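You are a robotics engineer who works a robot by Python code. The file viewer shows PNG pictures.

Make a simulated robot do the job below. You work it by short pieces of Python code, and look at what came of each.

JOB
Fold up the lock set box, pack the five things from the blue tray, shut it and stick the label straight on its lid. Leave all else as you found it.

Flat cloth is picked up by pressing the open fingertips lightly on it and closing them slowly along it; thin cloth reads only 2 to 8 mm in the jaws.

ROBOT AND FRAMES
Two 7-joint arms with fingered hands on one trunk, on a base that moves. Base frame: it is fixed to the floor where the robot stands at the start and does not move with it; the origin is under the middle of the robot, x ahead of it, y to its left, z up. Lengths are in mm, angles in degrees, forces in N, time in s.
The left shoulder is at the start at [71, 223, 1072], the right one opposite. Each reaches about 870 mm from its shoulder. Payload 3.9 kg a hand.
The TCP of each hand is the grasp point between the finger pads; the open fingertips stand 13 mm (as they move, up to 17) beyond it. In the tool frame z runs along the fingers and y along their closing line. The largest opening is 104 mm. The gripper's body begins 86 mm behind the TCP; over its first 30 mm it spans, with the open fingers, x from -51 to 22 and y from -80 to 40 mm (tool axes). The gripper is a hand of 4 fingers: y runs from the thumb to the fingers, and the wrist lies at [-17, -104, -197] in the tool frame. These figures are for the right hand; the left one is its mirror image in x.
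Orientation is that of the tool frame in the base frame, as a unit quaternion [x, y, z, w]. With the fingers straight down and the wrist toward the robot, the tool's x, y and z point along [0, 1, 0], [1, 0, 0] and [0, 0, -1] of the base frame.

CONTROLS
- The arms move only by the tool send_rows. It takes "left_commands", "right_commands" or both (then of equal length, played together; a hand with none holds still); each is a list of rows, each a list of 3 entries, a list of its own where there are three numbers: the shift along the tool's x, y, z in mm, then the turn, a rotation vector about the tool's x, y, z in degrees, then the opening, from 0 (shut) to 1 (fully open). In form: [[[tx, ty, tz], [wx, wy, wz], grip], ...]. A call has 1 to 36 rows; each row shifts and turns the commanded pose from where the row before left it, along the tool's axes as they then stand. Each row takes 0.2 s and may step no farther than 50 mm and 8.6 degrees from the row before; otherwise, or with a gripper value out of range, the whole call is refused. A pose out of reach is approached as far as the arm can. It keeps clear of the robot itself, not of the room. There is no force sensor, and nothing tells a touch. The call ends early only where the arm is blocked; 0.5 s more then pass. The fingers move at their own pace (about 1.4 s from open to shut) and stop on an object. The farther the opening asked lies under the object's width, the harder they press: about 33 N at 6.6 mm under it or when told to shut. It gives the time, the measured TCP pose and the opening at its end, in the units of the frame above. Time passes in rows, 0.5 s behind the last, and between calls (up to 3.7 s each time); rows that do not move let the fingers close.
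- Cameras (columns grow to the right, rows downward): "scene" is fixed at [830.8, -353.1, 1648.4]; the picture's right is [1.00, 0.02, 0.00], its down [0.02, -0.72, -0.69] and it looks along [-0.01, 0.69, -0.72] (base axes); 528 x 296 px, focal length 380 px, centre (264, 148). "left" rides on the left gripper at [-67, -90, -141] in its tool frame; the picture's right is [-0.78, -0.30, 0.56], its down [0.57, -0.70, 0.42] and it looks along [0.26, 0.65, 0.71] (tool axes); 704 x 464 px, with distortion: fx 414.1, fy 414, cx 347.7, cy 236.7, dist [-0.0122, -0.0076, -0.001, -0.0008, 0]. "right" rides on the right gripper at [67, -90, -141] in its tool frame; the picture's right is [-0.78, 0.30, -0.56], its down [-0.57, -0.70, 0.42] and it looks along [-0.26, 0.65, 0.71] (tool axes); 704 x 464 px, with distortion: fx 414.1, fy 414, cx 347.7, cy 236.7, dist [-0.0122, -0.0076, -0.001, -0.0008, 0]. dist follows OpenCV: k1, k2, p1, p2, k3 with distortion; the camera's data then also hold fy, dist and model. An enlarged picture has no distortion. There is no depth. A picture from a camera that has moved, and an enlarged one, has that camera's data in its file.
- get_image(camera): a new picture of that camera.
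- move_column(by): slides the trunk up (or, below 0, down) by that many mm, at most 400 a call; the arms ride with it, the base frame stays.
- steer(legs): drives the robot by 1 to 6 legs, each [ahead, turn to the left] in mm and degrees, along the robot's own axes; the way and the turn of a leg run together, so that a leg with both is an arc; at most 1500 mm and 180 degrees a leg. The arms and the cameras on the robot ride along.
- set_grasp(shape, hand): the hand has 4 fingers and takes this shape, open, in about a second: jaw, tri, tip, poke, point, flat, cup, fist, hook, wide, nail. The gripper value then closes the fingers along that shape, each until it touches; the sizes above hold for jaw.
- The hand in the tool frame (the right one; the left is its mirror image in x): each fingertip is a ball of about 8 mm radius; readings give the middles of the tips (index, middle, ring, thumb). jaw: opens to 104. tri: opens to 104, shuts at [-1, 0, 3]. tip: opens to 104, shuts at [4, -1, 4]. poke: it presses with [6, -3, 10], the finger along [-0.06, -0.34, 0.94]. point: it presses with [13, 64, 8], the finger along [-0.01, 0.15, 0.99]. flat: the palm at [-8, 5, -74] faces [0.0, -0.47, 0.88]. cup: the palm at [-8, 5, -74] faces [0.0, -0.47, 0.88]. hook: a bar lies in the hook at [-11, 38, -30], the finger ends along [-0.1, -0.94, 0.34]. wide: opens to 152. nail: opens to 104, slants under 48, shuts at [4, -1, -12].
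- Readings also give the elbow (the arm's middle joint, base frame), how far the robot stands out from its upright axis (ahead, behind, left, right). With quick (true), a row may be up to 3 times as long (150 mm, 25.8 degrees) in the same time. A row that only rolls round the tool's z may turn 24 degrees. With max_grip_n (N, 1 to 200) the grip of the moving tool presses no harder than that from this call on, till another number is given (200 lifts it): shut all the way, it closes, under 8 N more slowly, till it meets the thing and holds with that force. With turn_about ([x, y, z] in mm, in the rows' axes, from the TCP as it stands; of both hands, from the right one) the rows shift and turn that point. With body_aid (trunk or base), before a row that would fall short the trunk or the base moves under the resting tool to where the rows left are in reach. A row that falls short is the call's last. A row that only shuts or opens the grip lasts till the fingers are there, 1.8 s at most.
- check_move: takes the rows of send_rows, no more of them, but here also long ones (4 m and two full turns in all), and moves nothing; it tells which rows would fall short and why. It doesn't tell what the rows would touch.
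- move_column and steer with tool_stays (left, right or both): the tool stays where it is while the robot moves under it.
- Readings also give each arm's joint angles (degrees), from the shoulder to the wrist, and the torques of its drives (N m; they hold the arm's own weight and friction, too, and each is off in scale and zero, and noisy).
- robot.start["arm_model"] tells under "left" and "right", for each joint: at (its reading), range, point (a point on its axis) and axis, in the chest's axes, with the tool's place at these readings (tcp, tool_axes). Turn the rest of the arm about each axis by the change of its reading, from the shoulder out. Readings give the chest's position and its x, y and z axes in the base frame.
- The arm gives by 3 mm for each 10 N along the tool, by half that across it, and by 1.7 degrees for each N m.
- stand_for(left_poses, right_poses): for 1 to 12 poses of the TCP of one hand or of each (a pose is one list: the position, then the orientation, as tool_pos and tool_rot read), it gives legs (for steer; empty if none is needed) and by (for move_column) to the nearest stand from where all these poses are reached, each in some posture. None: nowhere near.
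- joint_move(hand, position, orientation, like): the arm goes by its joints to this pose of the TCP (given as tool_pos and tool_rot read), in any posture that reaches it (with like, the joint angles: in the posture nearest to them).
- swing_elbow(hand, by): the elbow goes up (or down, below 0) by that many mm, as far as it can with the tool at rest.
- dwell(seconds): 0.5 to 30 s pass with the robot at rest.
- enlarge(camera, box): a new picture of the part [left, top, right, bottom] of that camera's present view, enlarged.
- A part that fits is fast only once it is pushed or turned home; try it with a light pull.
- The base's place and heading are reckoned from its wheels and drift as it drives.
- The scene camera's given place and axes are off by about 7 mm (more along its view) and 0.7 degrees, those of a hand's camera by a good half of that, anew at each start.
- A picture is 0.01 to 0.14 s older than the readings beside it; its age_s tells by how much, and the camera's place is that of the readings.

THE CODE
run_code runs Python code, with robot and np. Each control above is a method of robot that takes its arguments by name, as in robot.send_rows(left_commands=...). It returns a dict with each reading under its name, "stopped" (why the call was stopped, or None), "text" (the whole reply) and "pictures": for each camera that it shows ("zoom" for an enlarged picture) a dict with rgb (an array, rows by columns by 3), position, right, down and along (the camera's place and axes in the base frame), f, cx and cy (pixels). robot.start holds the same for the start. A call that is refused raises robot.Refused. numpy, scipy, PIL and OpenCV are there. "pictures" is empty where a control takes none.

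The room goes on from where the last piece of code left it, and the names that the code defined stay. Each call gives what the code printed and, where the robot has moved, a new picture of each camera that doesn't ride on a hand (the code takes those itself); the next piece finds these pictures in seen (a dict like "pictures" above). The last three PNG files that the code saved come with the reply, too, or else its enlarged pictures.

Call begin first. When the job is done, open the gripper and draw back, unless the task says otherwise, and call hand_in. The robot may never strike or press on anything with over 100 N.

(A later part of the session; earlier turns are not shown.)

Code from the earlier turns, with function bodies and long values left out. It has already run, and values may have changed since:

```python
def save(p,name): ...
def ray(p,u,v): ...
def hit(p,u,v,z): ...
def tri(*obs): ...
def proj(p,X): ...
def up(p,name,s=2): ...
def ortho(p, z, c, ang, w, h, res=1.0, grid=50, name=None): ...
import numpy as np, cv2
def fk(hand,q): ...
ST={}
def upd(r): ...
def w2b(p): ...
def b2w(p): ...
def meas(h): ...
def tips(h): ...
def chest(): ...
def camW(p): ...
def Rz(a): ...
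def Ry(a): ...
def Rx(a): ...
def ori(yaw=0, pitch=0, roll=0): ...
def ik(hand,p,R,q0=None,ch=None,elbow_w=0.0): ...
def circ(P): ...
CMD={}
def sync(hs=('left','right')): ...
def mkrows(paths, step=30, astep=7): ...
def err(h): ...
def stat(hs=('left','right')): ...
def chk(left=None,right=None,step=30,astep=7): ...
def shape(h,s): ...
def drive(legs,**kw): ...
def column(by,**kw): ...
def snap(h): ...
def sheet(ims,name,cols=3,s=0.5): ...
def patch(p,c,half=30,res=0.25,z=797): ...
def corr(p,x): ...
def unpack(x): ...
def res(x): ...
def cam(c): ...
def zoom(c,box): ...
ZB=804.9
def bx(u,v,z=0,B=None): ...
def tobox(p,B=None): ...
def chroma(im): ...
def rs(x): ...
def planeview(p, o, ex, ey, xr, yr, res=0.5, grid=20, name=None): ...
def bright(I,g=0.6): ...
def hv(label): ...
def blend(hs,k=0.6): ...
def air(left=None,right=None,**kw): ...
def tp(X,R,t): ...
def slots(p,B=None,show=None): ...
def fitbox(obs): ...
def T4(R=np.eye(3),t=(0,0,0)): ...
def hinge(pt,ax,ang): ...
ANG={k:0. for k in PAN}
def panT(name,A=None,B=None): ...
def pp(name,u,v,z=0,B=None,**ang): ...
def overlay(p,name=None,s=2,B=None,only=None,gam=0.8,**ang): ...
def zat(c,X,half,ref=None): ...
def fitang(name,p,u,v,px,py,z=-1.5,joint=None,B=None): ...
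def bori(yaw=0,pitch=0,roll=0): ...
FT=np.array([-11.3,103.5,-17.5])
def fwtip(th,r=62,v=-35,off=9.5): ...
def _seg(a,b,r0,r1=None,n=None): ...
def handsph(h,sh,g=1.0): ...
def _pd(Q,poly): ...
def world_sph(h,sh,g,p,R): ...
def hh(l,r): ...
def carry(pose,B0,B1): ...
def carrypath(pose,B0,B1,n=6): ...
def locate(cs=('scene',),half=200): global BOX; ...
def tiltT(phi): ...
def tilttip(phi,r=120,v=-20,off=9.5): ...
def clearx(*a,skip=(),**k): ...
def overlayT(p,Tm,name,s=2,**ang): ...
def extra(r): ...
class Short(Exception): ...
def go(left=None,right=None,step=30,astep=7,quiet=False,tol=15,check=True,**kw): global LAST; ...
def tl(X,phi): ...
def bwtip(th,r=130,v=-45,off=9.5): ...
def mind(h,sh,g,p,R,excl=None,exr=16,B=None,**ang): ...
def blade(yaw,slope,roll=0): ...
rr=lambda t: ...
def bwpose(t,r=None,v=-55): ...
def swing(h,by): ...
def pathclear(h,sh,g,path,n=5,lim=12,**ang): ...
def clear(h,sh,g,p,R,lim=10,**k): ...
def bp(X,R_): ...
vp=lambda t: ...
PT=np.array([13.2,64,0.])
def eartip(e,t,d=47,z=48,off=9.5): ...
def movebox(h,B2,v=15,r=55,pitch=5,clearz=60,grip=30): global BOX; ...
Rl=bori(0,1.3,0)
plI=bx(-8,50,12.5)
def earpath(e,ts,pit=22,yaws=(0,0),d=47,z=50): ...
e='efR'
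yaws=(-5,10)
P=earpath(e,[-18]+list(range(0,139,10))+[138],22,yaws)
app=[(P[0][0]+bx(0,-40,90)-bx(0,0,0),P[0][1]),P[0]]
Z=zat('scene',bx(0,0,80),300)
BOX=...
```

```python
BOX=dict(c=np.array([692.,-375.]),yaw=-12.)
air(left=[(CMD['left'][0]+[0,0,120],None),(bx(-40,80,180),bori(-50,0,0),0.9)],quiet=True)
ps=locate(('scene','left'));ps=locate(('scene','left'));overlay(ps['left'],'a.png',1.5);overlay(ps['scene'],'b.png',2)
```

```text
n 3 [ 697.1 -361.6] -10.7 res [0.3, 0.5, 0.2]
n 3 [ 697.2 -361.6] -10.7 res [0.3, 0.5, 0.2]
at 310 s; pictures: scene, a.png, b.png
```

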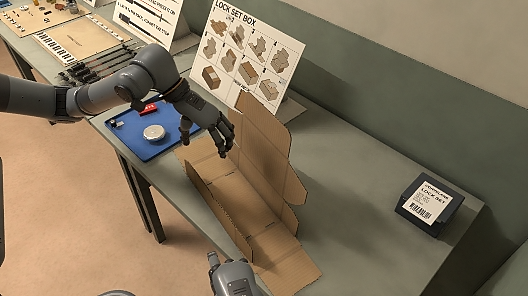

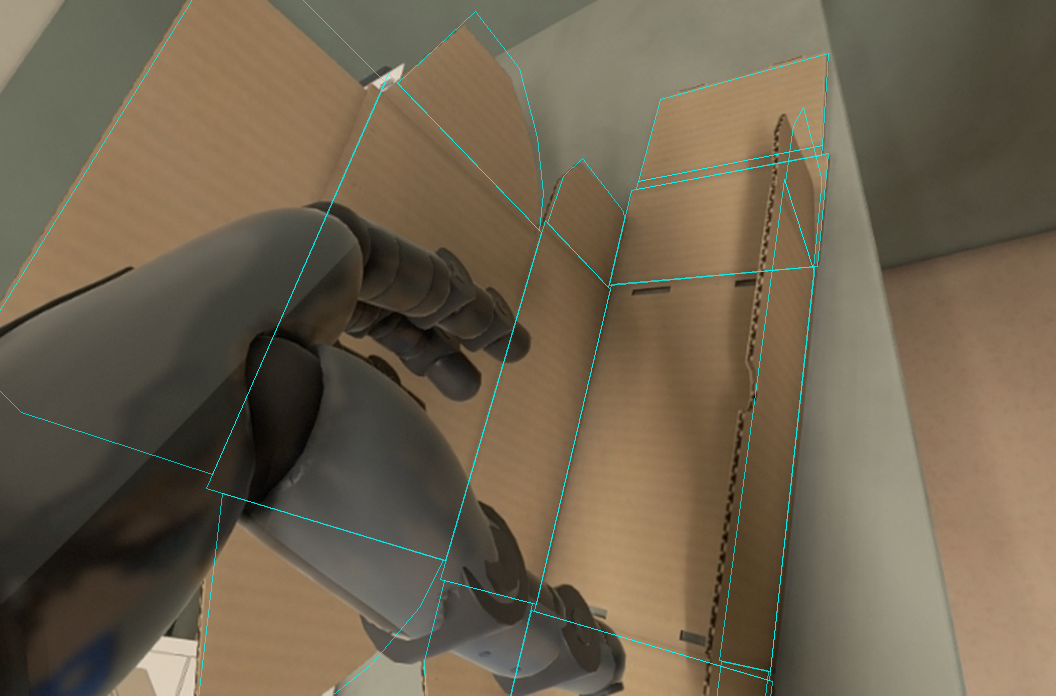

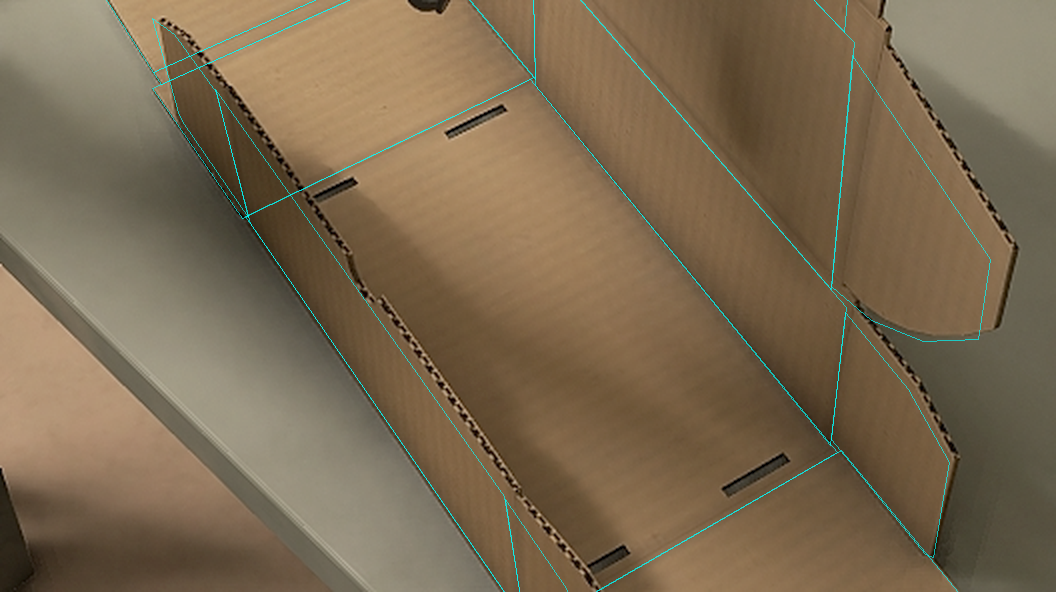

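```python
ANG.update(fw=92.5,bw=86,lid=0.5)
def movebox(h,B2,v=15,r=55,pitch=5,clearz=60,grip=30):
    global BOX
    Rg=bori(-5 if h=='left' else 5,pitch,0);pg=tp(pp('fw',-66.5-r,v,-1.5),Rg,[0,0,3]);pre=pg+[0,0,clearz]
    air(**{h:[(pre,Rg,0.35)]},quiet=True);air(**{h:[(pg,Rg)]},quiet=True)
    go(**{h:[(None,None,0)]},max_grip_n=grip,quiet=True)
    P0=(CMD[h][0]+[0,0,1],CMD[h][1])
    go(**{h:carrypath(P0,BOX,B2,max(2,int(abs(B2['yaw']-BOX['yaw'])/5)))},step=12,astep=3)
    go(**{h:[(None,None,0.35)]},quiet=True)
    air(**{h:[(CMD[h][0]+[0,0,clearz],None)]},quiet=True)
    BOX=dict(B2)
air(right=[([430,-620,960],None)],quiet=True)
movebox('left',dict(c=np.array([660.,-385.]),yaw=-38.),v=20)
air(left=[(bx(-45,80,180),bori(-50,0,0),0.9)],quiet=True)
ps=locate(('scene','left'));overlay(ps['left'],'a.png',1.5)
```

```text
L [ 620.7 -330.4  863.8] err [-1.9 -0.9  2. ] [-0.1 -0.1  0.1] gap 0.1 q [ 22  28 -54 117   7 -72  43] elb [448  88 966]
n 6 [ 664.4 -384.7] -33.1 res [1.3, 0.8, 1.9, 1.9, 2.8, 0.8]
at 323 s; pictures: scene, a.png
```

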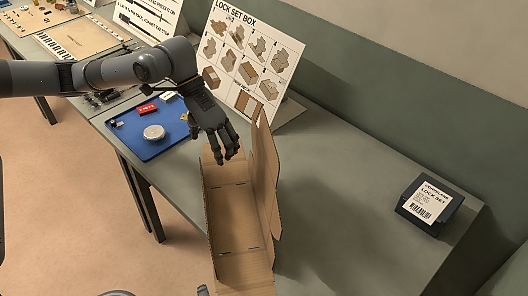

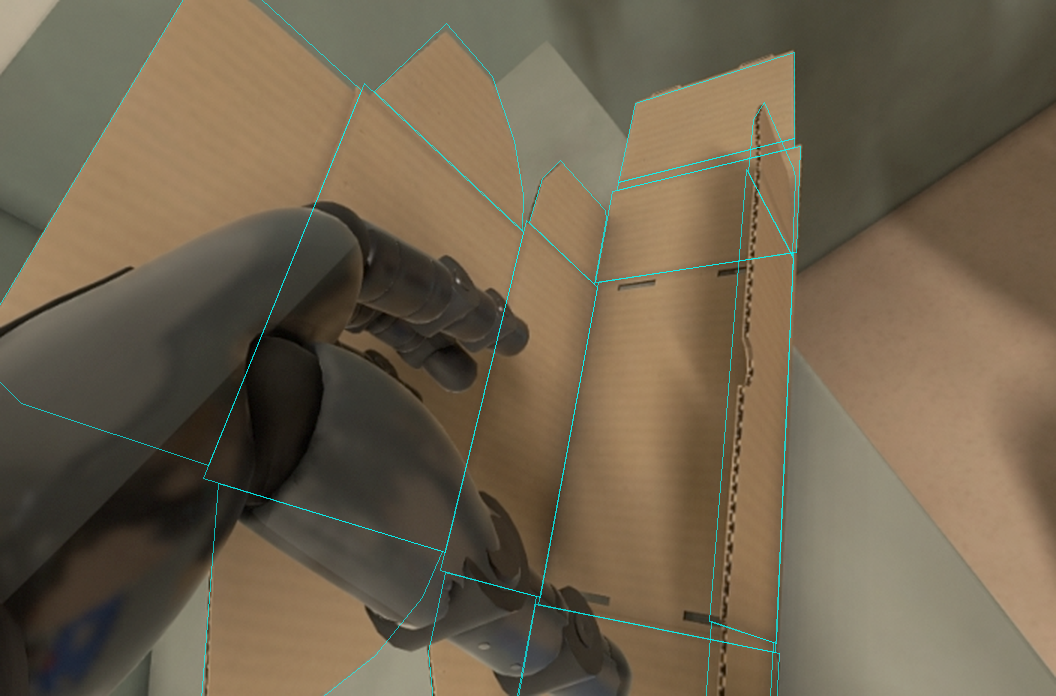

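```python
ANG.update(fw=89.5)
Rl=bori(-82,1.3,0);plI=bx(-10,15,12)
print(clearx('left','jaw',0.9,plI,Rl,lim=20,skip=('base','table'),efR=138,ebR=138),pathclear('left','jaw',0.9,[(plI+[0,0,130],Rl),(plI+[0,0,15],Rl)]))
air(left=[(plI+[0,0,130],Rl,0.9)],quiet=True);air(left=[(plI+[0,0,15],Rl)]);go(left=[(plI-[0,0,12],Rl)],step=6)
e='efR';yaws=(-5,10)
P=earpath(e,[-18,0,10,20,30,40,50],22,yaws,d=50)
app=[(P[0][0]+bx(0,-40,90)-bx(0,0,0),P[0][1]),P[0]]
print(pathclear('right','point',1,app),hh(('jaw',.9,plI,Rl),('point',1,*earpath(e,[138],22,yaws)[0])))
air(right=app);go(right=P[1:],step=10)
L=cam('left');overlay(L,'a.png',1.5,efR=50)
Z=zat('scene',bx(0,-100,40),150);overlay(Z,'b.png',1.5,efR=50)
```

```text
[] ['ok', 'ok']
L [ 664.1 -370.4  828.9] err [-0.1 -3.7 -3. ] [-0.1 -0.   0. ] gap 93.3 q [ 45  22 -45  82  76 -72 -50] elb [ 527   12 1026]
L [ 665.6 -366.9  813.1] err [ 1.4 -0.2  8.2] [-0.5 -0.3  0. ] gap 93.3 q [ 44  22 -45  80  76 -70 -52] elb [ 522   12 1023]
['ok', 'ok'] 27
R [ 480.3 -519.3  830.3] err [ 1.1 -3.5  1.1] [ 0.2  0.1 -0.2] gap 95.9 q [-14  34   6 117  89 -75 -64] elb [  58 -542  963]
R [ 530.5 -545.   830.3] err [-4.6 -0.3  0.6] [ 0.3 -0.3  1.2] gap 95.9 q [  1  36   3 102  92 -81 -69] elb [ 128 -575  973]
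at 332 s; pictures: scene, a.png, b.png
```

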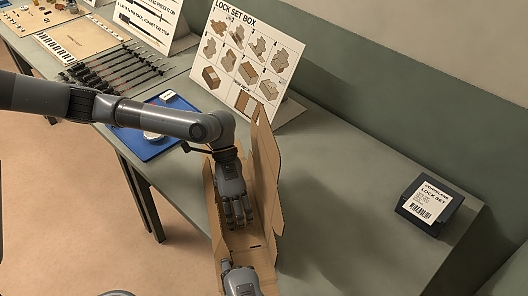

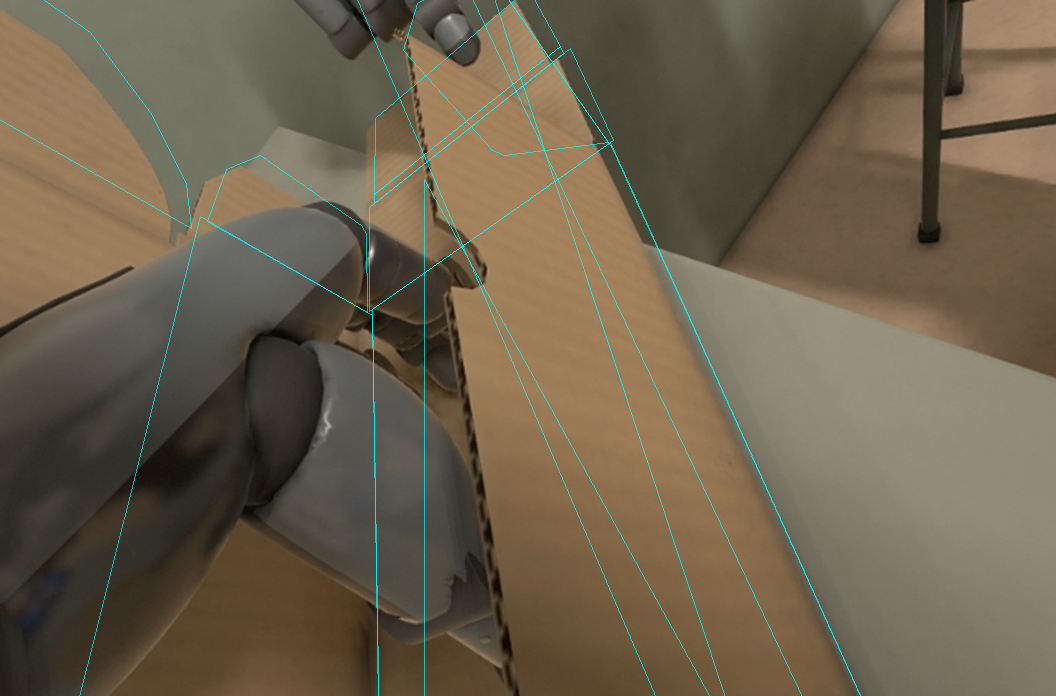

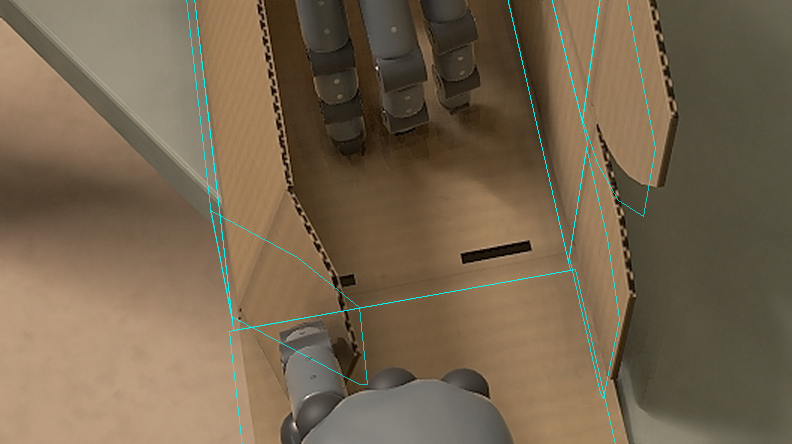

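```python
print(ST['right_fingertips'],tobox(tips('right')[0]),ST['right_joint torques']);stat(['left'])
save(cam('right'),'a.png')
Z=zat('scene',bx(-50,-130,40),90);overlay(Z,'b.png',1.5,fw=108,efR=20)
go(right=earpath(e,[40,30,20,10,0,-18],22,yaws,d=50),step=10);print(ST['right_joint torques'])
Z=zat('scene',bx(0,-100,40),150);overlay(Z,'c.png',1.5)
```

```text
[[13.0, 61.0, -0.2], [-11.5, -6.6, -55.8], [-30.2, -10.0, -60.2], [18.3, 29.1, -25.7]] [ -39.4 -151.5   48.9] [12.21, 5.39, 5.2, 7.56, 0.18, 2.22, 0.11]
L [ 668.5 -367.3  815.8] err [ 4.3 -0.6 10.9] [-1.6 -0.4  0.5] gap 94.7 q [ 43  22 -45  81  76 -70 -52] elb [ 519   14 1021]
R [ 479.2 -516.8  829.6] err [-0.1 -1.   0.4] [-0.   0.   0.1] gap 95.9 q [-14  34   6 118  89 -75 -64] elb [  60 -542  967]
[6.7, 6.47, 5.47, 7.22, 0.4, 0.27, -0.07]
at 335 s; pictures: scene, a.png, b.png, c.png
```

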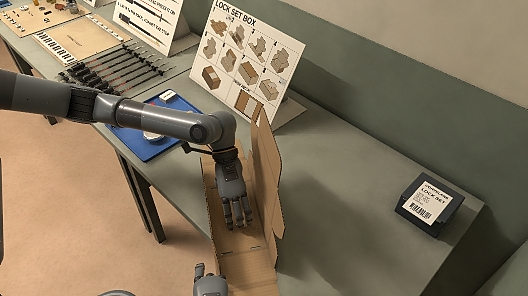

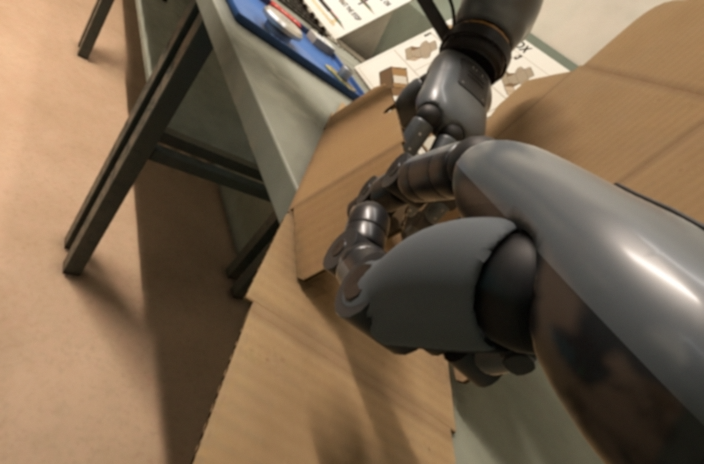

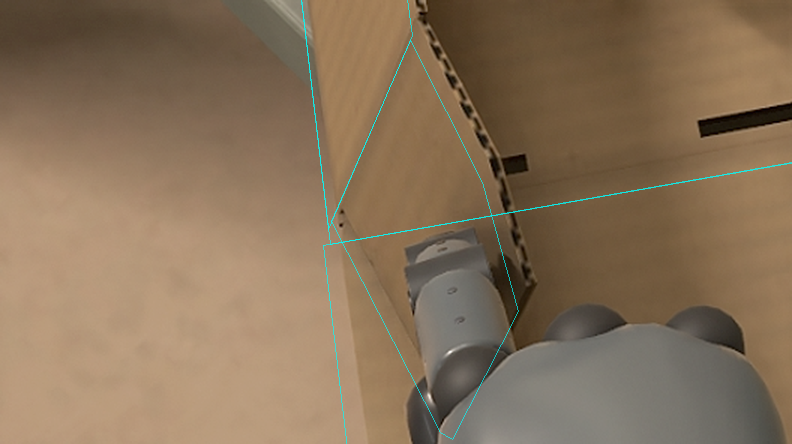

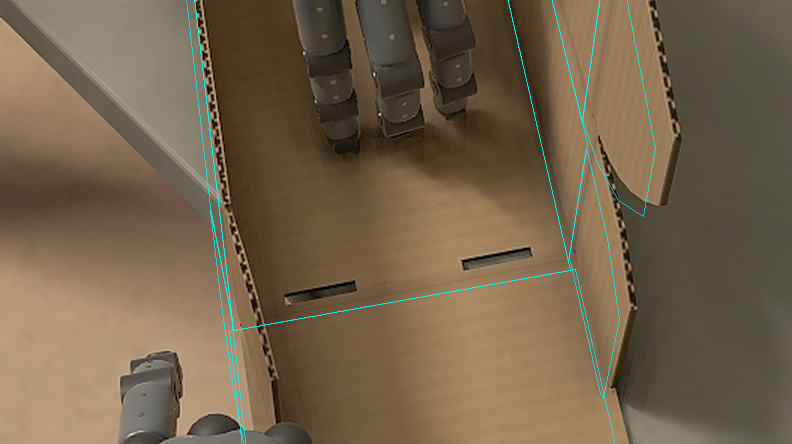

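```python
def setbox(p,pts,s):
    global BOX
    o=[(uv,hit(p,(px[0]+.5)/s-.5,(px[1]+.5)/s-.5,ZB)[:2]) for uv,px in pts];BOX=fitbox(o);print(BOX,[round(float(np.linalg.norm(bx(*a)[:2]-b)),1) for a,b in o])
air(left=[(plI+[0,0,20],None),(plI+[0,0,120],None)],quiet=True)
ps=locate(('scene','left'));overlay(ps['left'],'a.png',1.5,fw=93,efR=8)
Rl=bori(-90,1.3,0)
for u in(-38,-42,-46,-50): print(u,clearx('left','jaw',0.9,bx(u,15,12),Rl,lim=8,skip=('base','table'),fw=86))
print([clear('right','point',1,*earpath('efR',[t],22,(-5,10),d=52,z=17)[0],fw=87,efR=t) for t in(0,45,90,138)])
```

```text
n 5 [ 666.6 -384.5] -31.5 res [0.1, 1.0, 1.4, 1.0, 0.7]
-38 []
-42 ['index-fw:4']
-46 ['index-fw:0', 'thumb-fw:4']
-50 ['index-fw:-4', 'thumb-fw:0', 'palm-fw:3']
['index-efR:-3 index-sR:9', 'index-efR:-1 index-sR:8', 'index-efR:0 index-sR:8 index-base:9', 'index-efR:1 index-base:8']
at 337 s; pictures: scene, a.png
```

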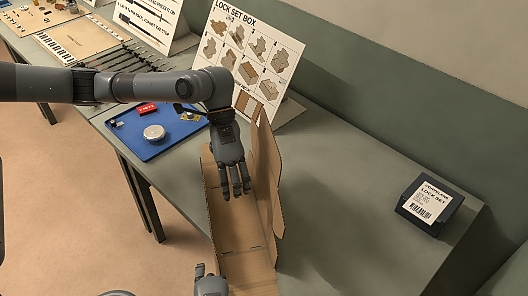

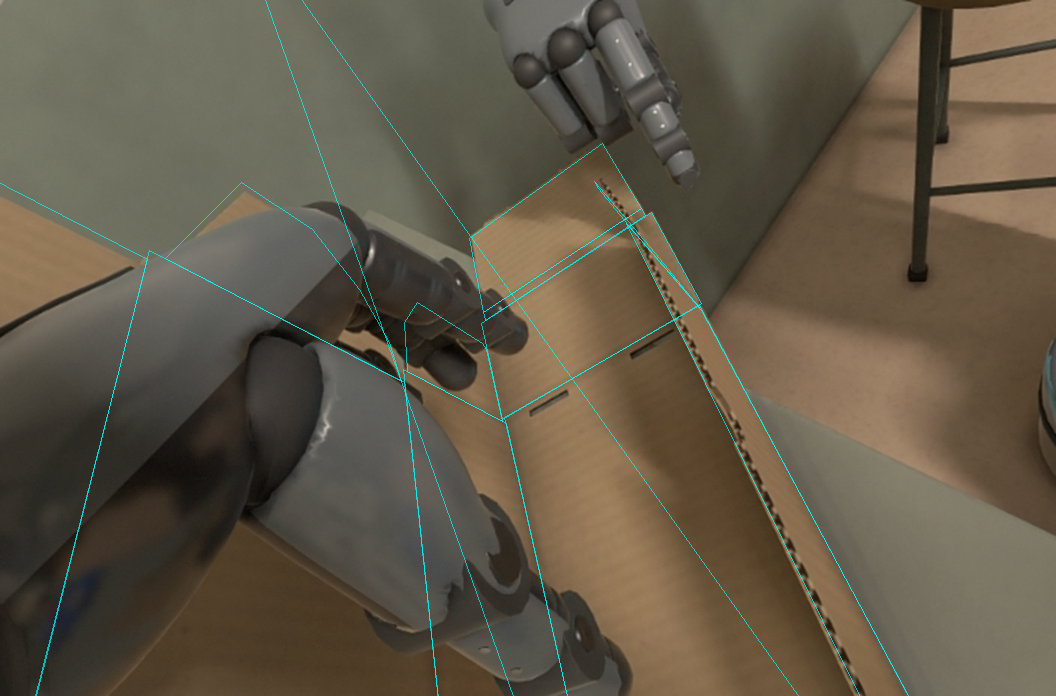

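```python
ANG.update(fw=91,efR=8)
Rl=bori(-86,1.3,0);plI=bx(-22,15,12)
air(left=[(plI+[0,0,100],Rl,0.9)],quiet=True);air(left=[(plI+[0,0,15],Rl)],quiet=True);go(left=[(plI-[0,0,12],Rl)],step=6)
e='efR';yaws=(-5,10)
P=earpath(e,[-14,0,10,20,30,40,50],22,yaws,d=51,z=16)
air(right=P[:1]);t0=np.array(ST['right_joint torques']);go(right=P[1:],step=10);print(np.array(ST['right_joint torques'])-t0,tobox(tips('right')[0]));stat(['left'])
Z=zat('scene',bx(0,-100,40),150);overlay(Z,'b.png',1.5,efR=50)
```

```text
L [ 655.5 -361.2  813.1] err [-0.2 -1.1  8.2] [-0.6 -0.   0.1] gap 91.4 q [ 43  23 -46  82  77 -71 -54] elb [ 521   19 1023]
R [ 486.2 -525.1  795.5] err [-1.  -0.3 -0.3] [ 0.1 -0.1 -0. ] gap 95.9 q [-11  34   4 110  89 -75 -70] elb [  70 -543  960]
R [ 542.1 -548.2  794.7] err [-0.7  1.1 -0.1] [-0.   0.1  0.3] gap 0.0 q [  4  35   0  94  92 -81 -75] elb [ 148 -568  967]
[ 4.5  0.   0.1 -0.7  0.3  0.  -0.1] [ -34.8 -146.2   13.4]
L [ 657.3 -360.4  813.4] err [ 1.6 -0.2  8.5] [-0.3 -0.2  0.1] gap 95.0 q [ 43  23 -46  82  76 -71 -53] elb [ 522   16 1023]
at 344 s; pictures: scene, b.png
```

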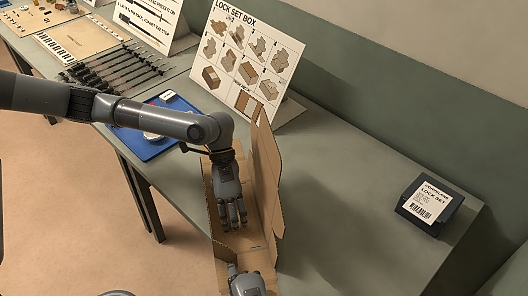

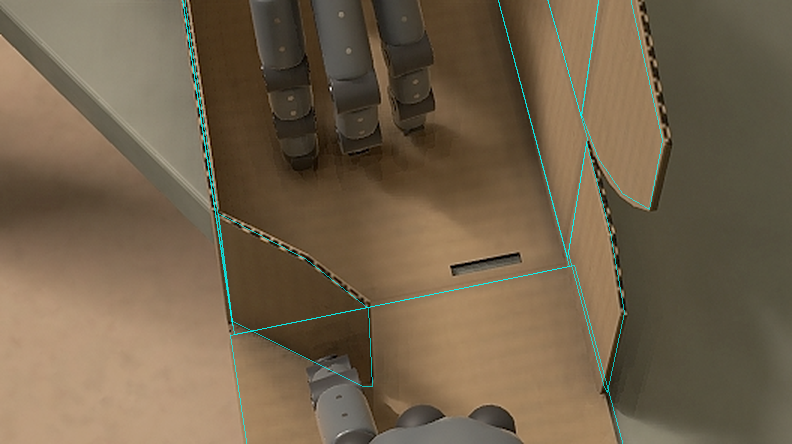

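```python
go(right=earpath(e,list(range(60,139,10))+[138],22,yaws,d=51,z=17),step=10);print(tobox(tips('right')[0]))
Z=zat('scene',bx(0,-100,40),150);overlay(Z,'a.png',1.5,efR=138)
go(right=earpath(e,range(130,59,-10),22,yaws,d=51,z=17),step=10)
Z=zat('scene',bx(0,-100,40),150);overlay(Z,'b.png',1.5,efR=90)
```

```text
R [ 596.9 -494.5  794.6] err [-0.1  0.4 -1.1] [-0.  -0.   0.1] gap 96.2 q [ 16  30  -8  86  90 -83 -77] elb [ 214 -563  970]
[-24.7 -75.7  12.6]
R [ 551.6 -546.5  796.3] err [-1.2  1.2  0.6] [-0.3  0.  -0. ] gap 96.2 q [  6  34  -1  93  91 -81 -75] elb [ 155 -569  967]
at 349 s; pictures: scene, a.png, b.png
```

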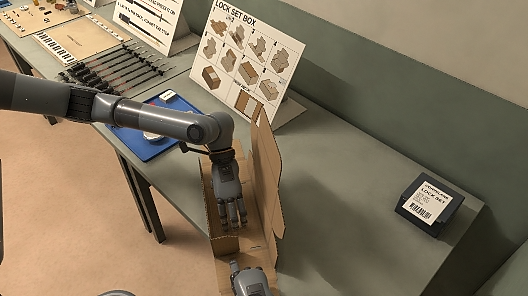

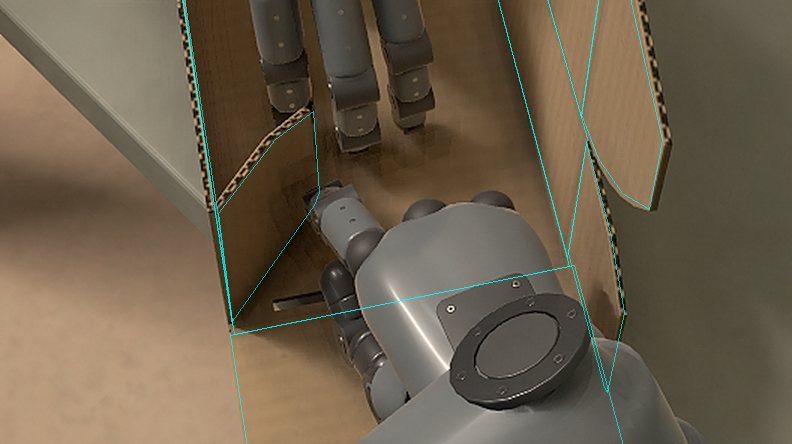

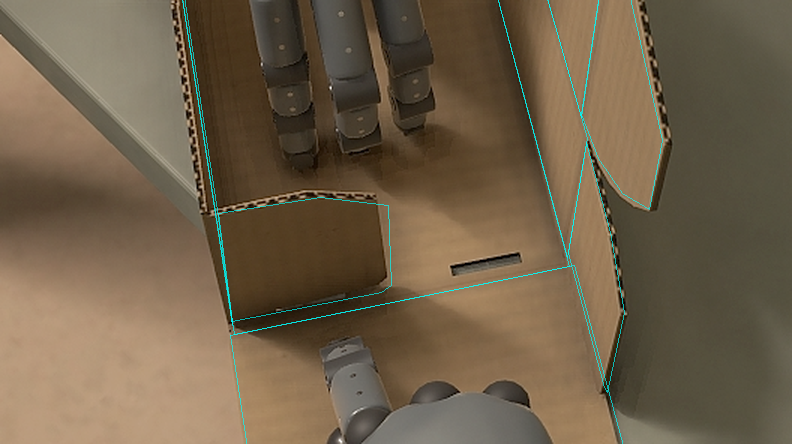

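```python
ANG.update(fw=87,efR=90.5)
e='ebR'
for ye in(0,-8,-16):
    print(ye,[clearx('right','point',1,*earpath(e,[t],22,(-5,ye),d=51,z=17)[0],skip=('base','sR','table'),ebR=t) for t in(0,90,115,138)])
yaws=(-5,-6)
Rp=bori(85,22,0)
app=[(tp(bx(-25,-195,22),Rp,PT),Rp),(tp(bx(88,-195,20),Rp,PT),Rp)]+earpath(e,[-14],22,yaws,d=51,z=17)
print(pathclear('right','point',1,app,n=10),chk(right=app)[:200])
```

```text
0 [['index-ebR:-3'], ['index-ebR:0'], ['index-ebR:0'], ['index-ebR:0', 'ring-bw:3', 'ring-ebR:3', 'palm-dR:4', 'ring-dR:6']]
-8 [['index-ebR:-3'], ['index-ebR:0'], ['index-ebR:0'], ['index-ebR:0', 'ring-bw:9', 'ring-ebR:9', 'palm-dR:10']]
-16 [['index-ebR:-3'], ['index-ebR:0'], ['index-ebR:0', 'index-efR:10'], ['index-ebR:0', 'thumb-efR:6']]
['index-sR:8', 'ok', 'index-ebR:8 index-table:9'] every row is in reach
right fingertips at the last pose, as now bent (base frame): [[863.0, 91.0, 818.0], [901.0, 11.0, 844.0], [921.0, 9.0, 847.0], [865.0, 50.0, 830.0]]
at 349 s; pictures: scene
```

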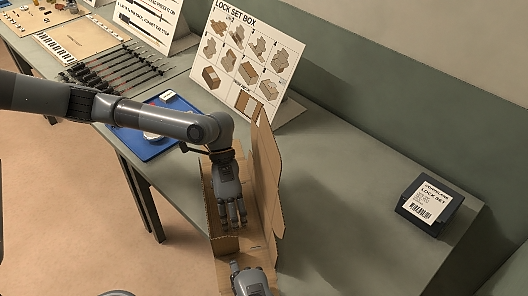

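```python
yaws=(-5,-10)
air(right=app)
t0=np.array(ST['right_joint torques']);go(right=earpath(e,[0,10,20,30,40,50],22,yaws,d=51,z=17),step=10);print(np.array(ST['right_joint torques'])-t0,tobox(tips('right')[0]))
Z=zat('scene',bx(0,-100,40),150);overlay(Z,'b.png',1.5,ebR=50)
```

```text
R [ 637.2 -616.7  795. ] err [-0.4  0.3  0.1] [-0.2  0.3  0.1] gap 96.2 q [ 26  33  -1  63  89 -80 -81] elb [ 259 -585 1001]
R [ 594.3 -580.2  797.5] err [ 1.1  1.5 -1.2] [-0.1  0.1  0.2] gap 96.2 q [ 12  33   1  85  88 -77 -72] elb [ 189 -573  970]
[-2.6 -2.4 -0.  -0.7  0.2 -0.2 -0. ] [  34.8 -146.    15.3]
at 353 s; pictures: scene, b.png
```

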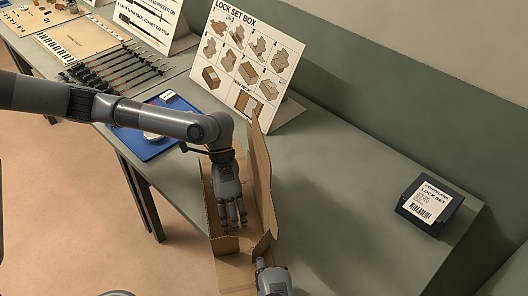

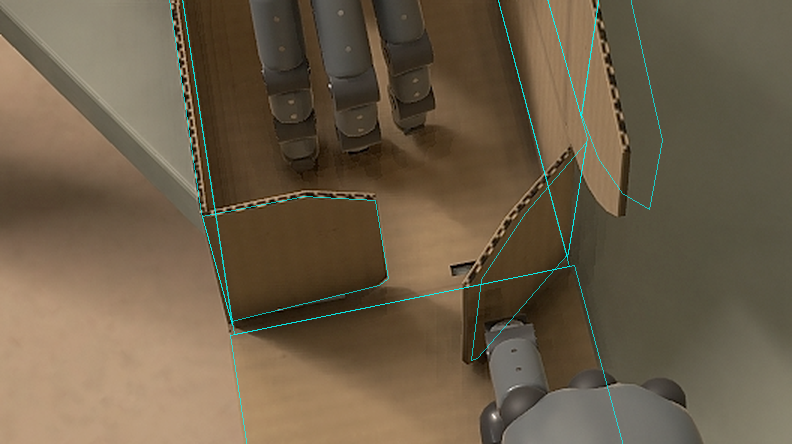

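```python
go(right=earpath(e,list(range(60,139,10))+[138],22,yaws,d=51,z=17),step=10);print(tobox(tips('right')[0]))
go(right=earpath(e,range(130,69,-10),22,yaws,d=51,z=17),step=10)
air(right=[(tp(bx(10,-200,40),Rp,PT),Rp)])
Z=zat('scene',bx(0,-100,60),170);overlay(Z,'b.png',2,ebR=90)
```

```text
R [ 619.5 -513.5  798.1] err [-1.1  1.2 -1.2] [ 0.  -0.2  0.6] gap 0.0 q [ 10  28  -5  93  80 -69 -64] elb [ 185 -547  953]
[ 23.3 -75.4  16.8]
R [ 591.1 -562.1  799.1] err [ 1.4  1.5 -0.4] [-0.  -0.5  0.1] gap 0.0 q [  9  32   0  90  87 -74 -70] elb [ 173 -564  964]
R [ 547.9 -614.3  820.7] err [ 1.8  1.5 -0.2] [ 0.2 -0.1  0. ] gap 0.0 q [  7  37   6  88  94 -82 -74] elb [ 154 -581  979]
at 358 s; pictures: scene, b.png
```

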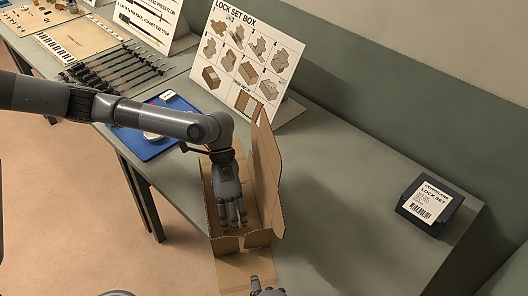

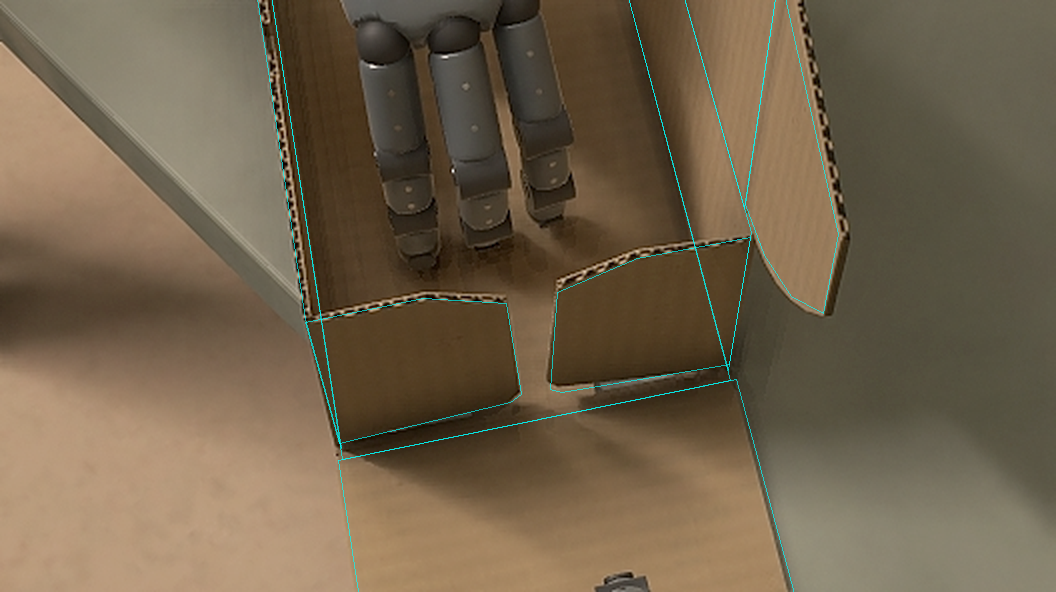

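```python
ANG.update(ebR=91.5)
def flaptip(n,th,psi,d=58,u=0,off=9.5):
    s=1 if n=='L' else -1
    return pp('i'+n,u,s*(200+d),-1.5-off,**{'s'+n:th,'t'+n:psi/2,'i'+n:psi/2})
def fa(n,th,psi): return {'s'+n:th,'t'+n:psi/2,'i'+n:psi/2}
Rf=blade(BOX['yaw']+90,8,0)
seq=[(t,min(t*0.4,10)) for t in range(0,91,10)]+[(91,p) for p in(20,30,40,50,60,70)]
for th,ps_ in seq[::3]:
    w=(tp(flaptip('R',th,ps_),Rf,FT),Rf);print(th,ps_,clear('right','flat',1,*w,**fa('R',th,ps_)),hh(('jaw',.9,plI,Rl),('flat',1,*w)))
app=[(tp(bx(0,-250,70),Rf,FT),Rf),(tp(bx(-15,-310,40),Rf,FT),Rf),(tp(bx(-15,-305,-22),Rf,FT),Rf),(tp(bx(0,-258,-20),Rf,FT),Rf)]
print([clear('right','flat',1,*w,lim=15) for w in app]);print(chk(right=app)[:300])
```

```text
0 0.0 middle-iR:-5 ring-iR:-2 index-iR:-1 202
30 10 middle-iR:0 ring-iR:7 index-iR:9 182
60 10 middle-iR:0 ring-iR:10 147
90 10 middle-iR:0 ring-iR:10 91
91 40 middle-iR:0 index-iR:6 ring-iR:7 58
91 70 middle-iR:0 index-iR:1 ring-iR:2 26
['', 'any-WALL:42 ', '', 'middle-iR:3 ring-iR:6 index-iR:8']
every row is in reach
right fingertips at the last pose, as now bent (base frame): [[787.0, -67.0, 750.0], [833.0, -146.0, 767.0], [853.0, -146.0, 770.0], [793.0, -108.0, 757.0]]
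at 358 s; pictures: scene
```

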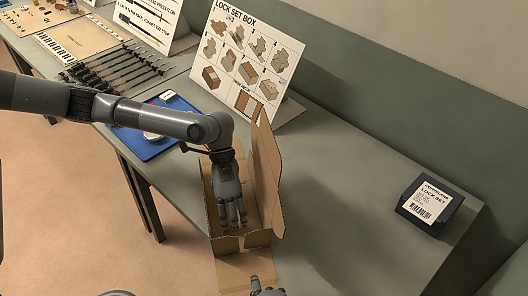

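```python
Rf0=blade(BOX['yaw']+78,8,0)
app=[(tp(bx(-5,-250,70),Rf0,FT),Rf0),(tp(bx(-15,-302,35),Rf0,FT),Rf0),(tp(bx(-15,-302,-22),Rf0,FT),Rf0),(tp(bx(-3,-258,-21),Rf0,FT),Rf0)]
air(right=app[:1],quiet=True);shape('right','flat')
print(pathclear('right','flat',1,app,lim=15))
air(right=app[1:3],quiet=True);air(right=app[3:],step=15)
def flappose(n,th,psi,**k):
    s=1 if n=='L' else -1
    R_=blade(BOX['yaw']-s*np.interp(th,[0,60],[78,90]),8,0);return tp(flaptip(n,th,psi,**k),R_,FT*[-s,1,1]),R_
go(right=[flappose('R',t,min(t*0.4,10)) for t in range(0,61,6)],step=15)
Z=zat('scene',bx(0,-100,60),200);overlay(Z,'a.png',1.5,**fa('R',60,10))
overlay(cam('left'),'b.png',1.5,**fa('R',60,10))
```

```text
['ok', 'ok', 'middle-iR:13', 'middle-iR:4 index-iR:7 ring-iR:9']
R [ 462.8 -653.5  720.8] err [-1.1  2.   0.9] [-0.1  0.   0.1] gap 0.0 q [ -1  33  14  74  98 -83 -94] elb [ 118 -560  959]
R [ 518.4 -604.9  868.5] err [ 0.5  0.8 -0.4] [ 0.2  0.  -0.1] gap 0.0 q [  4  39  12  94 103 -89 -74] elb [ 137 -589  984]
at 367 s; pictures: scene, a.png, b.png
```

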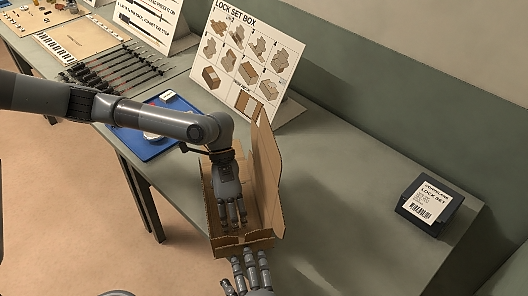

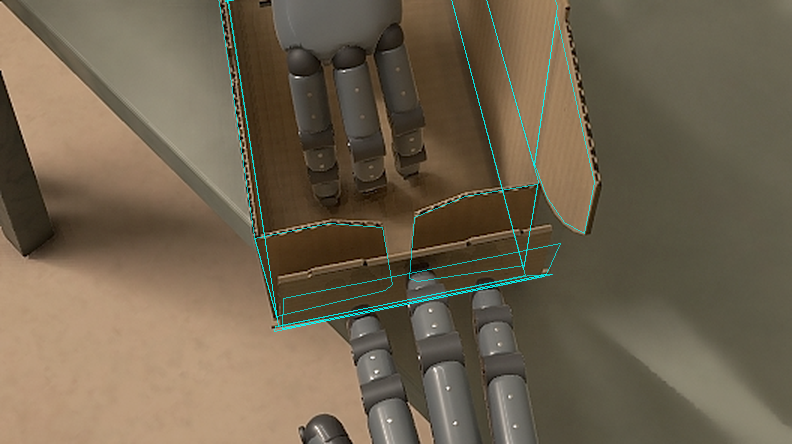

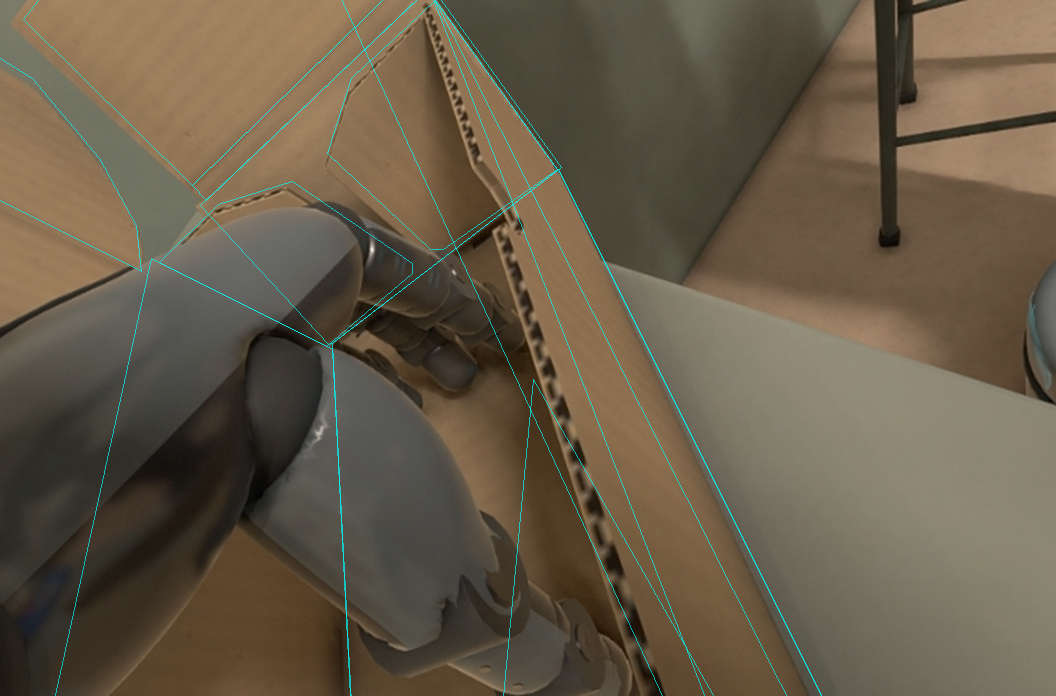

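```python
go(right=[flappose('R',t,p) for t,p in((64,16),(70,20),(76,22),(82,25),(88,27),(91,30))],step=12)
Z=zat('scene',bx(0,-100,90),200);overlay(Z,'a.png',1.5,**fa('R',91,30))
go(right=[flappose('R',91,p) for p in(40,50,60,70)],step=12);stat(['left'])
Z=zat('scene',bx(0,-100,90),200);overlay(Z,'b.png',1.5,**fa('R',91,70))
overlay(cam('left'),'c.png',1.2,**fa('R',91,70))
```

```text
R [ 571.1 -522.5  881.5] err [ 1.7 -0.8 -2.1] [ 0.2  0.  -0.1] gap 0.0 q [  7  34   4 102  96 -81 -64] elb [ 160 -572  970]
R [ 585.  -493.5  853.9] err [-1.4  0.5 -1.8] [ 0.4 -0.1 -0.2] gap 0.0 q [  7  31  -1 101  92 -77 -66] elb [ 170 -561  959]
L [ 656.7 -361.4  814.2] err [ 1.  -1.2  9.3] [-0.5 -0.3 -0. ] gap 89.6 q [ 43  23 -46  82  76 -71 -53] elb [ 521   15 1020]
at 371 s; pictures: scene, a.png, b.png, c.png
```

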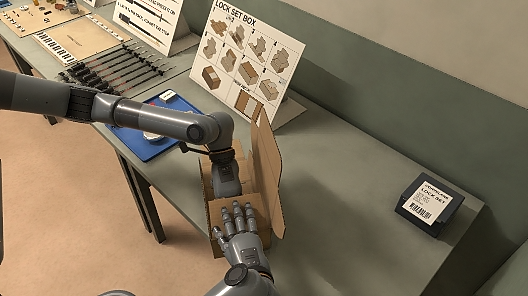

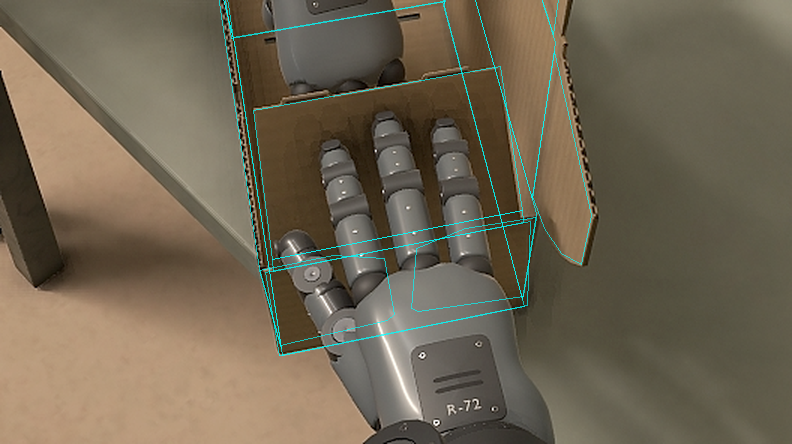

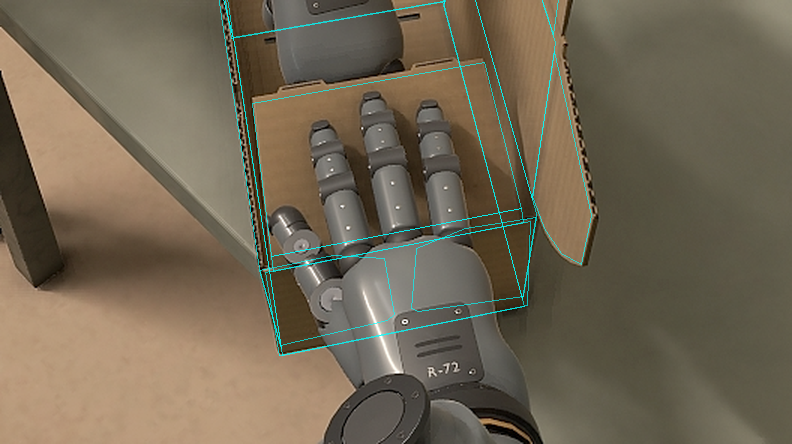

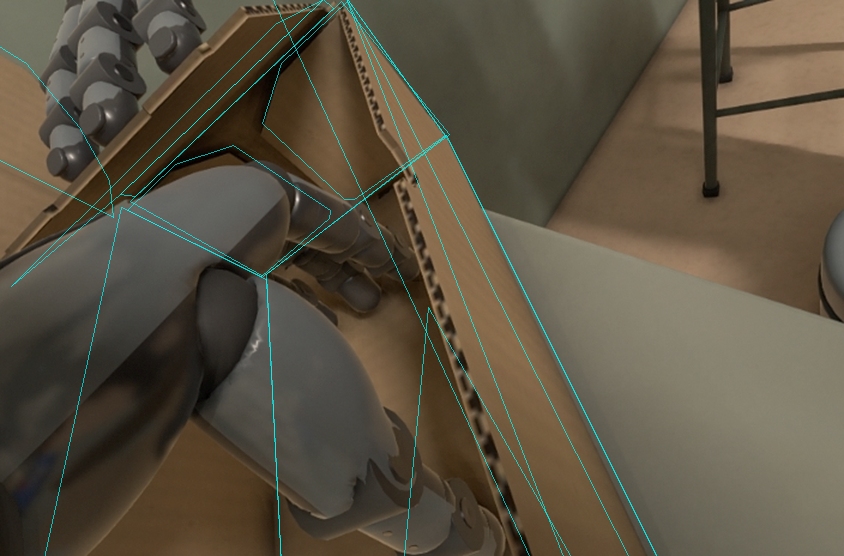

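```python
go(right=[flappose('R',t,p) for t,p in((91,55),(88,40),(80,32),(70,27),(60,24),(50,22),(42,20))],step=15)
Z=zat('scene',bx(0,-120,80),200);overlay(Z,'a.png',1.5,**fa('R',57,25))
Rl=bori(-86,1.3,0);plH=bx(-18,70,12)
air(left=[(plI+[0,0,30],None),(plI+[0,0,120],None)],quiet=True)
ps=locate(('scene','left'));overlay(ps['left'],'b.png',1.5,**fa('R',57,25))
```

```text
R [ 499.5 -628.1  847.4] err [ 0.4 -1.7  0.1] [0.3 0.1 0.1] gap 0.0 q [  1  39  15  92 102 -88 -77] elb [ 123 -586  983]
n 0 [ 666.6 -384.5] -31.5 res []
at 376 s; pictures: scene, a.png, b.png
```

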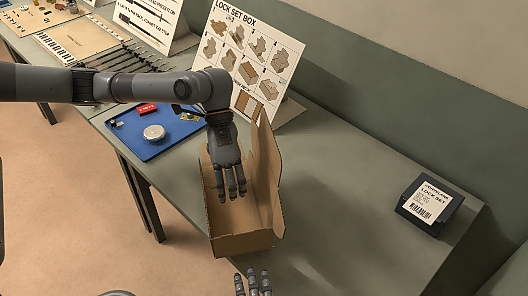

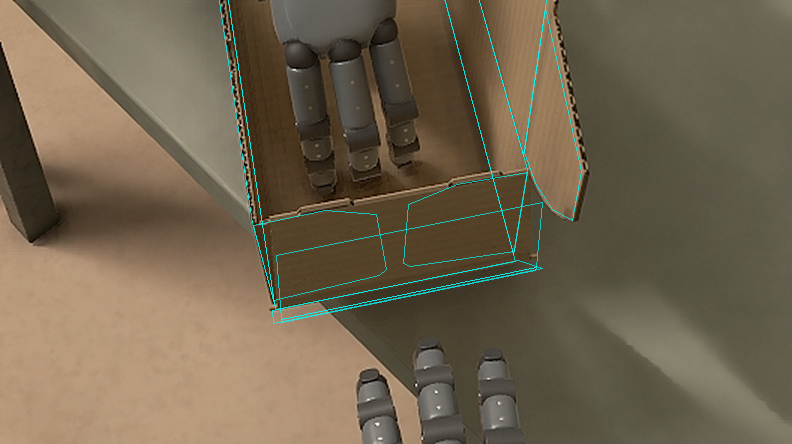

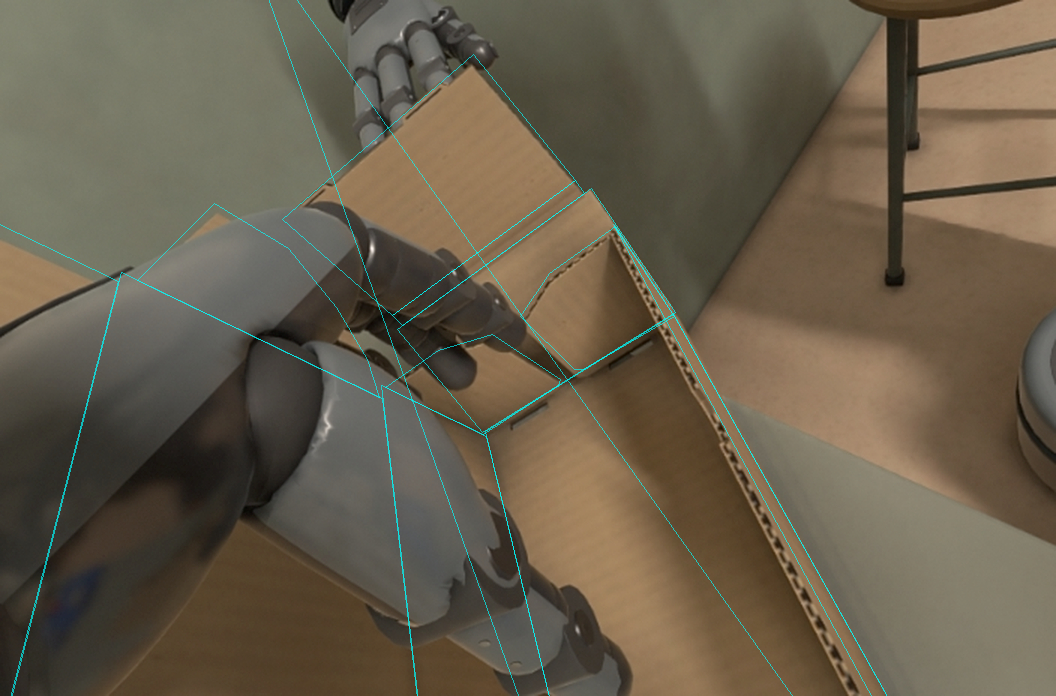

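```python
def rollpose(n,th,psi,d=58,tv=120.3,uoff=0):
    s=1 if n=='L' else -1
    pit=np.interp(psi,[60,90,120,150,180],[32,25,12,3,0])
    R_=bori(-s*90,pit,0);Fp=flaptip(n,th,psi,d,u=uoff)
    fv=-s*tobox(Fp)[1]
    D=(fv+tv)/np.cos(np.radians(pit))
    if psi<88: D=max(D,81)
    g=(D-16.4)/104
    return (tp(Fp,R_,[11*s,D/2,4]),R_,float(g))
seq=[(48,33),(57,33),(65,36),(73,40),(81,44),(88,48),(91,55)]+[(91,p) for p in range(62,181,7)]
for th,ps_ in seq[::2]:
    w=rollpose('R',th,ps_);print(th,ps_,round(w[2],2),clear('right','jaw',w[2],w[0],w[1],lim=6,**fa('R',max(th,57),ps_)),hh(('jaw',.35,plH,Rl),('jaw',w[2],w[0],w[1])),clearx('left','jaw',.35,plH,Rl,skip=('base','table','sL'),**fa('R',th,ps_)))
print(chk(right=[rollpose('R',*a) for a in seq])[:200])
```

```text
48 33 0.62  206 []
65 36 0.62 index-iR:0 middle-iR:0 ring-iR:3 171 []
81 44 0.62 index-iR:0 middle-iR:0 ring-iR:3 125 []
91 55 0.62 index-iR:0 middle-iR:0 ring-iR:4 89 []
91 69 0.62 index-iR:0 middle-iR:0 ring-iR:3 77 []
91 83 0.64 index-iR:0 middle-iR:0 ring-iR:3 thumb-sR:3 68 []
91 97 0.64 index-iR:0 middle-iR:0 ring-iR:3 thumb-sR:3 60 []
91 111 0.6 index-iR:0 middle-iR:0 ring-iR:3 thumb-sR:3 53 []
91 125 0.54 index-iR:0 middle-iR:0 ring-iR:2 thumb-sR:2 thumb-efR:6 49 []
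91 139 0.46 index-iR:0 middle-iR:0 ring-iR:2 thumb-sR:2 thumb-efR:6 51 []
91 153 0.36 index-iR:0 middle-iR:0 ring-iR:1 thumb-sR:2 thumb-efR:6 54 []
91 167 0.24 index-iR:0 middle-iR:0 ring-iR:0 thumb-sR:2 thumb-efR:6 61 []
every row is in reach
right fingertips at the last pose, as now bent (base frame): [[714.0, 203.0, 856.0], [738.0, 219.0, 851.0], [768.0, 218.0, 856.0], [700.0, 157.0, 878.0]]
at 376 s; pictures: scene
```

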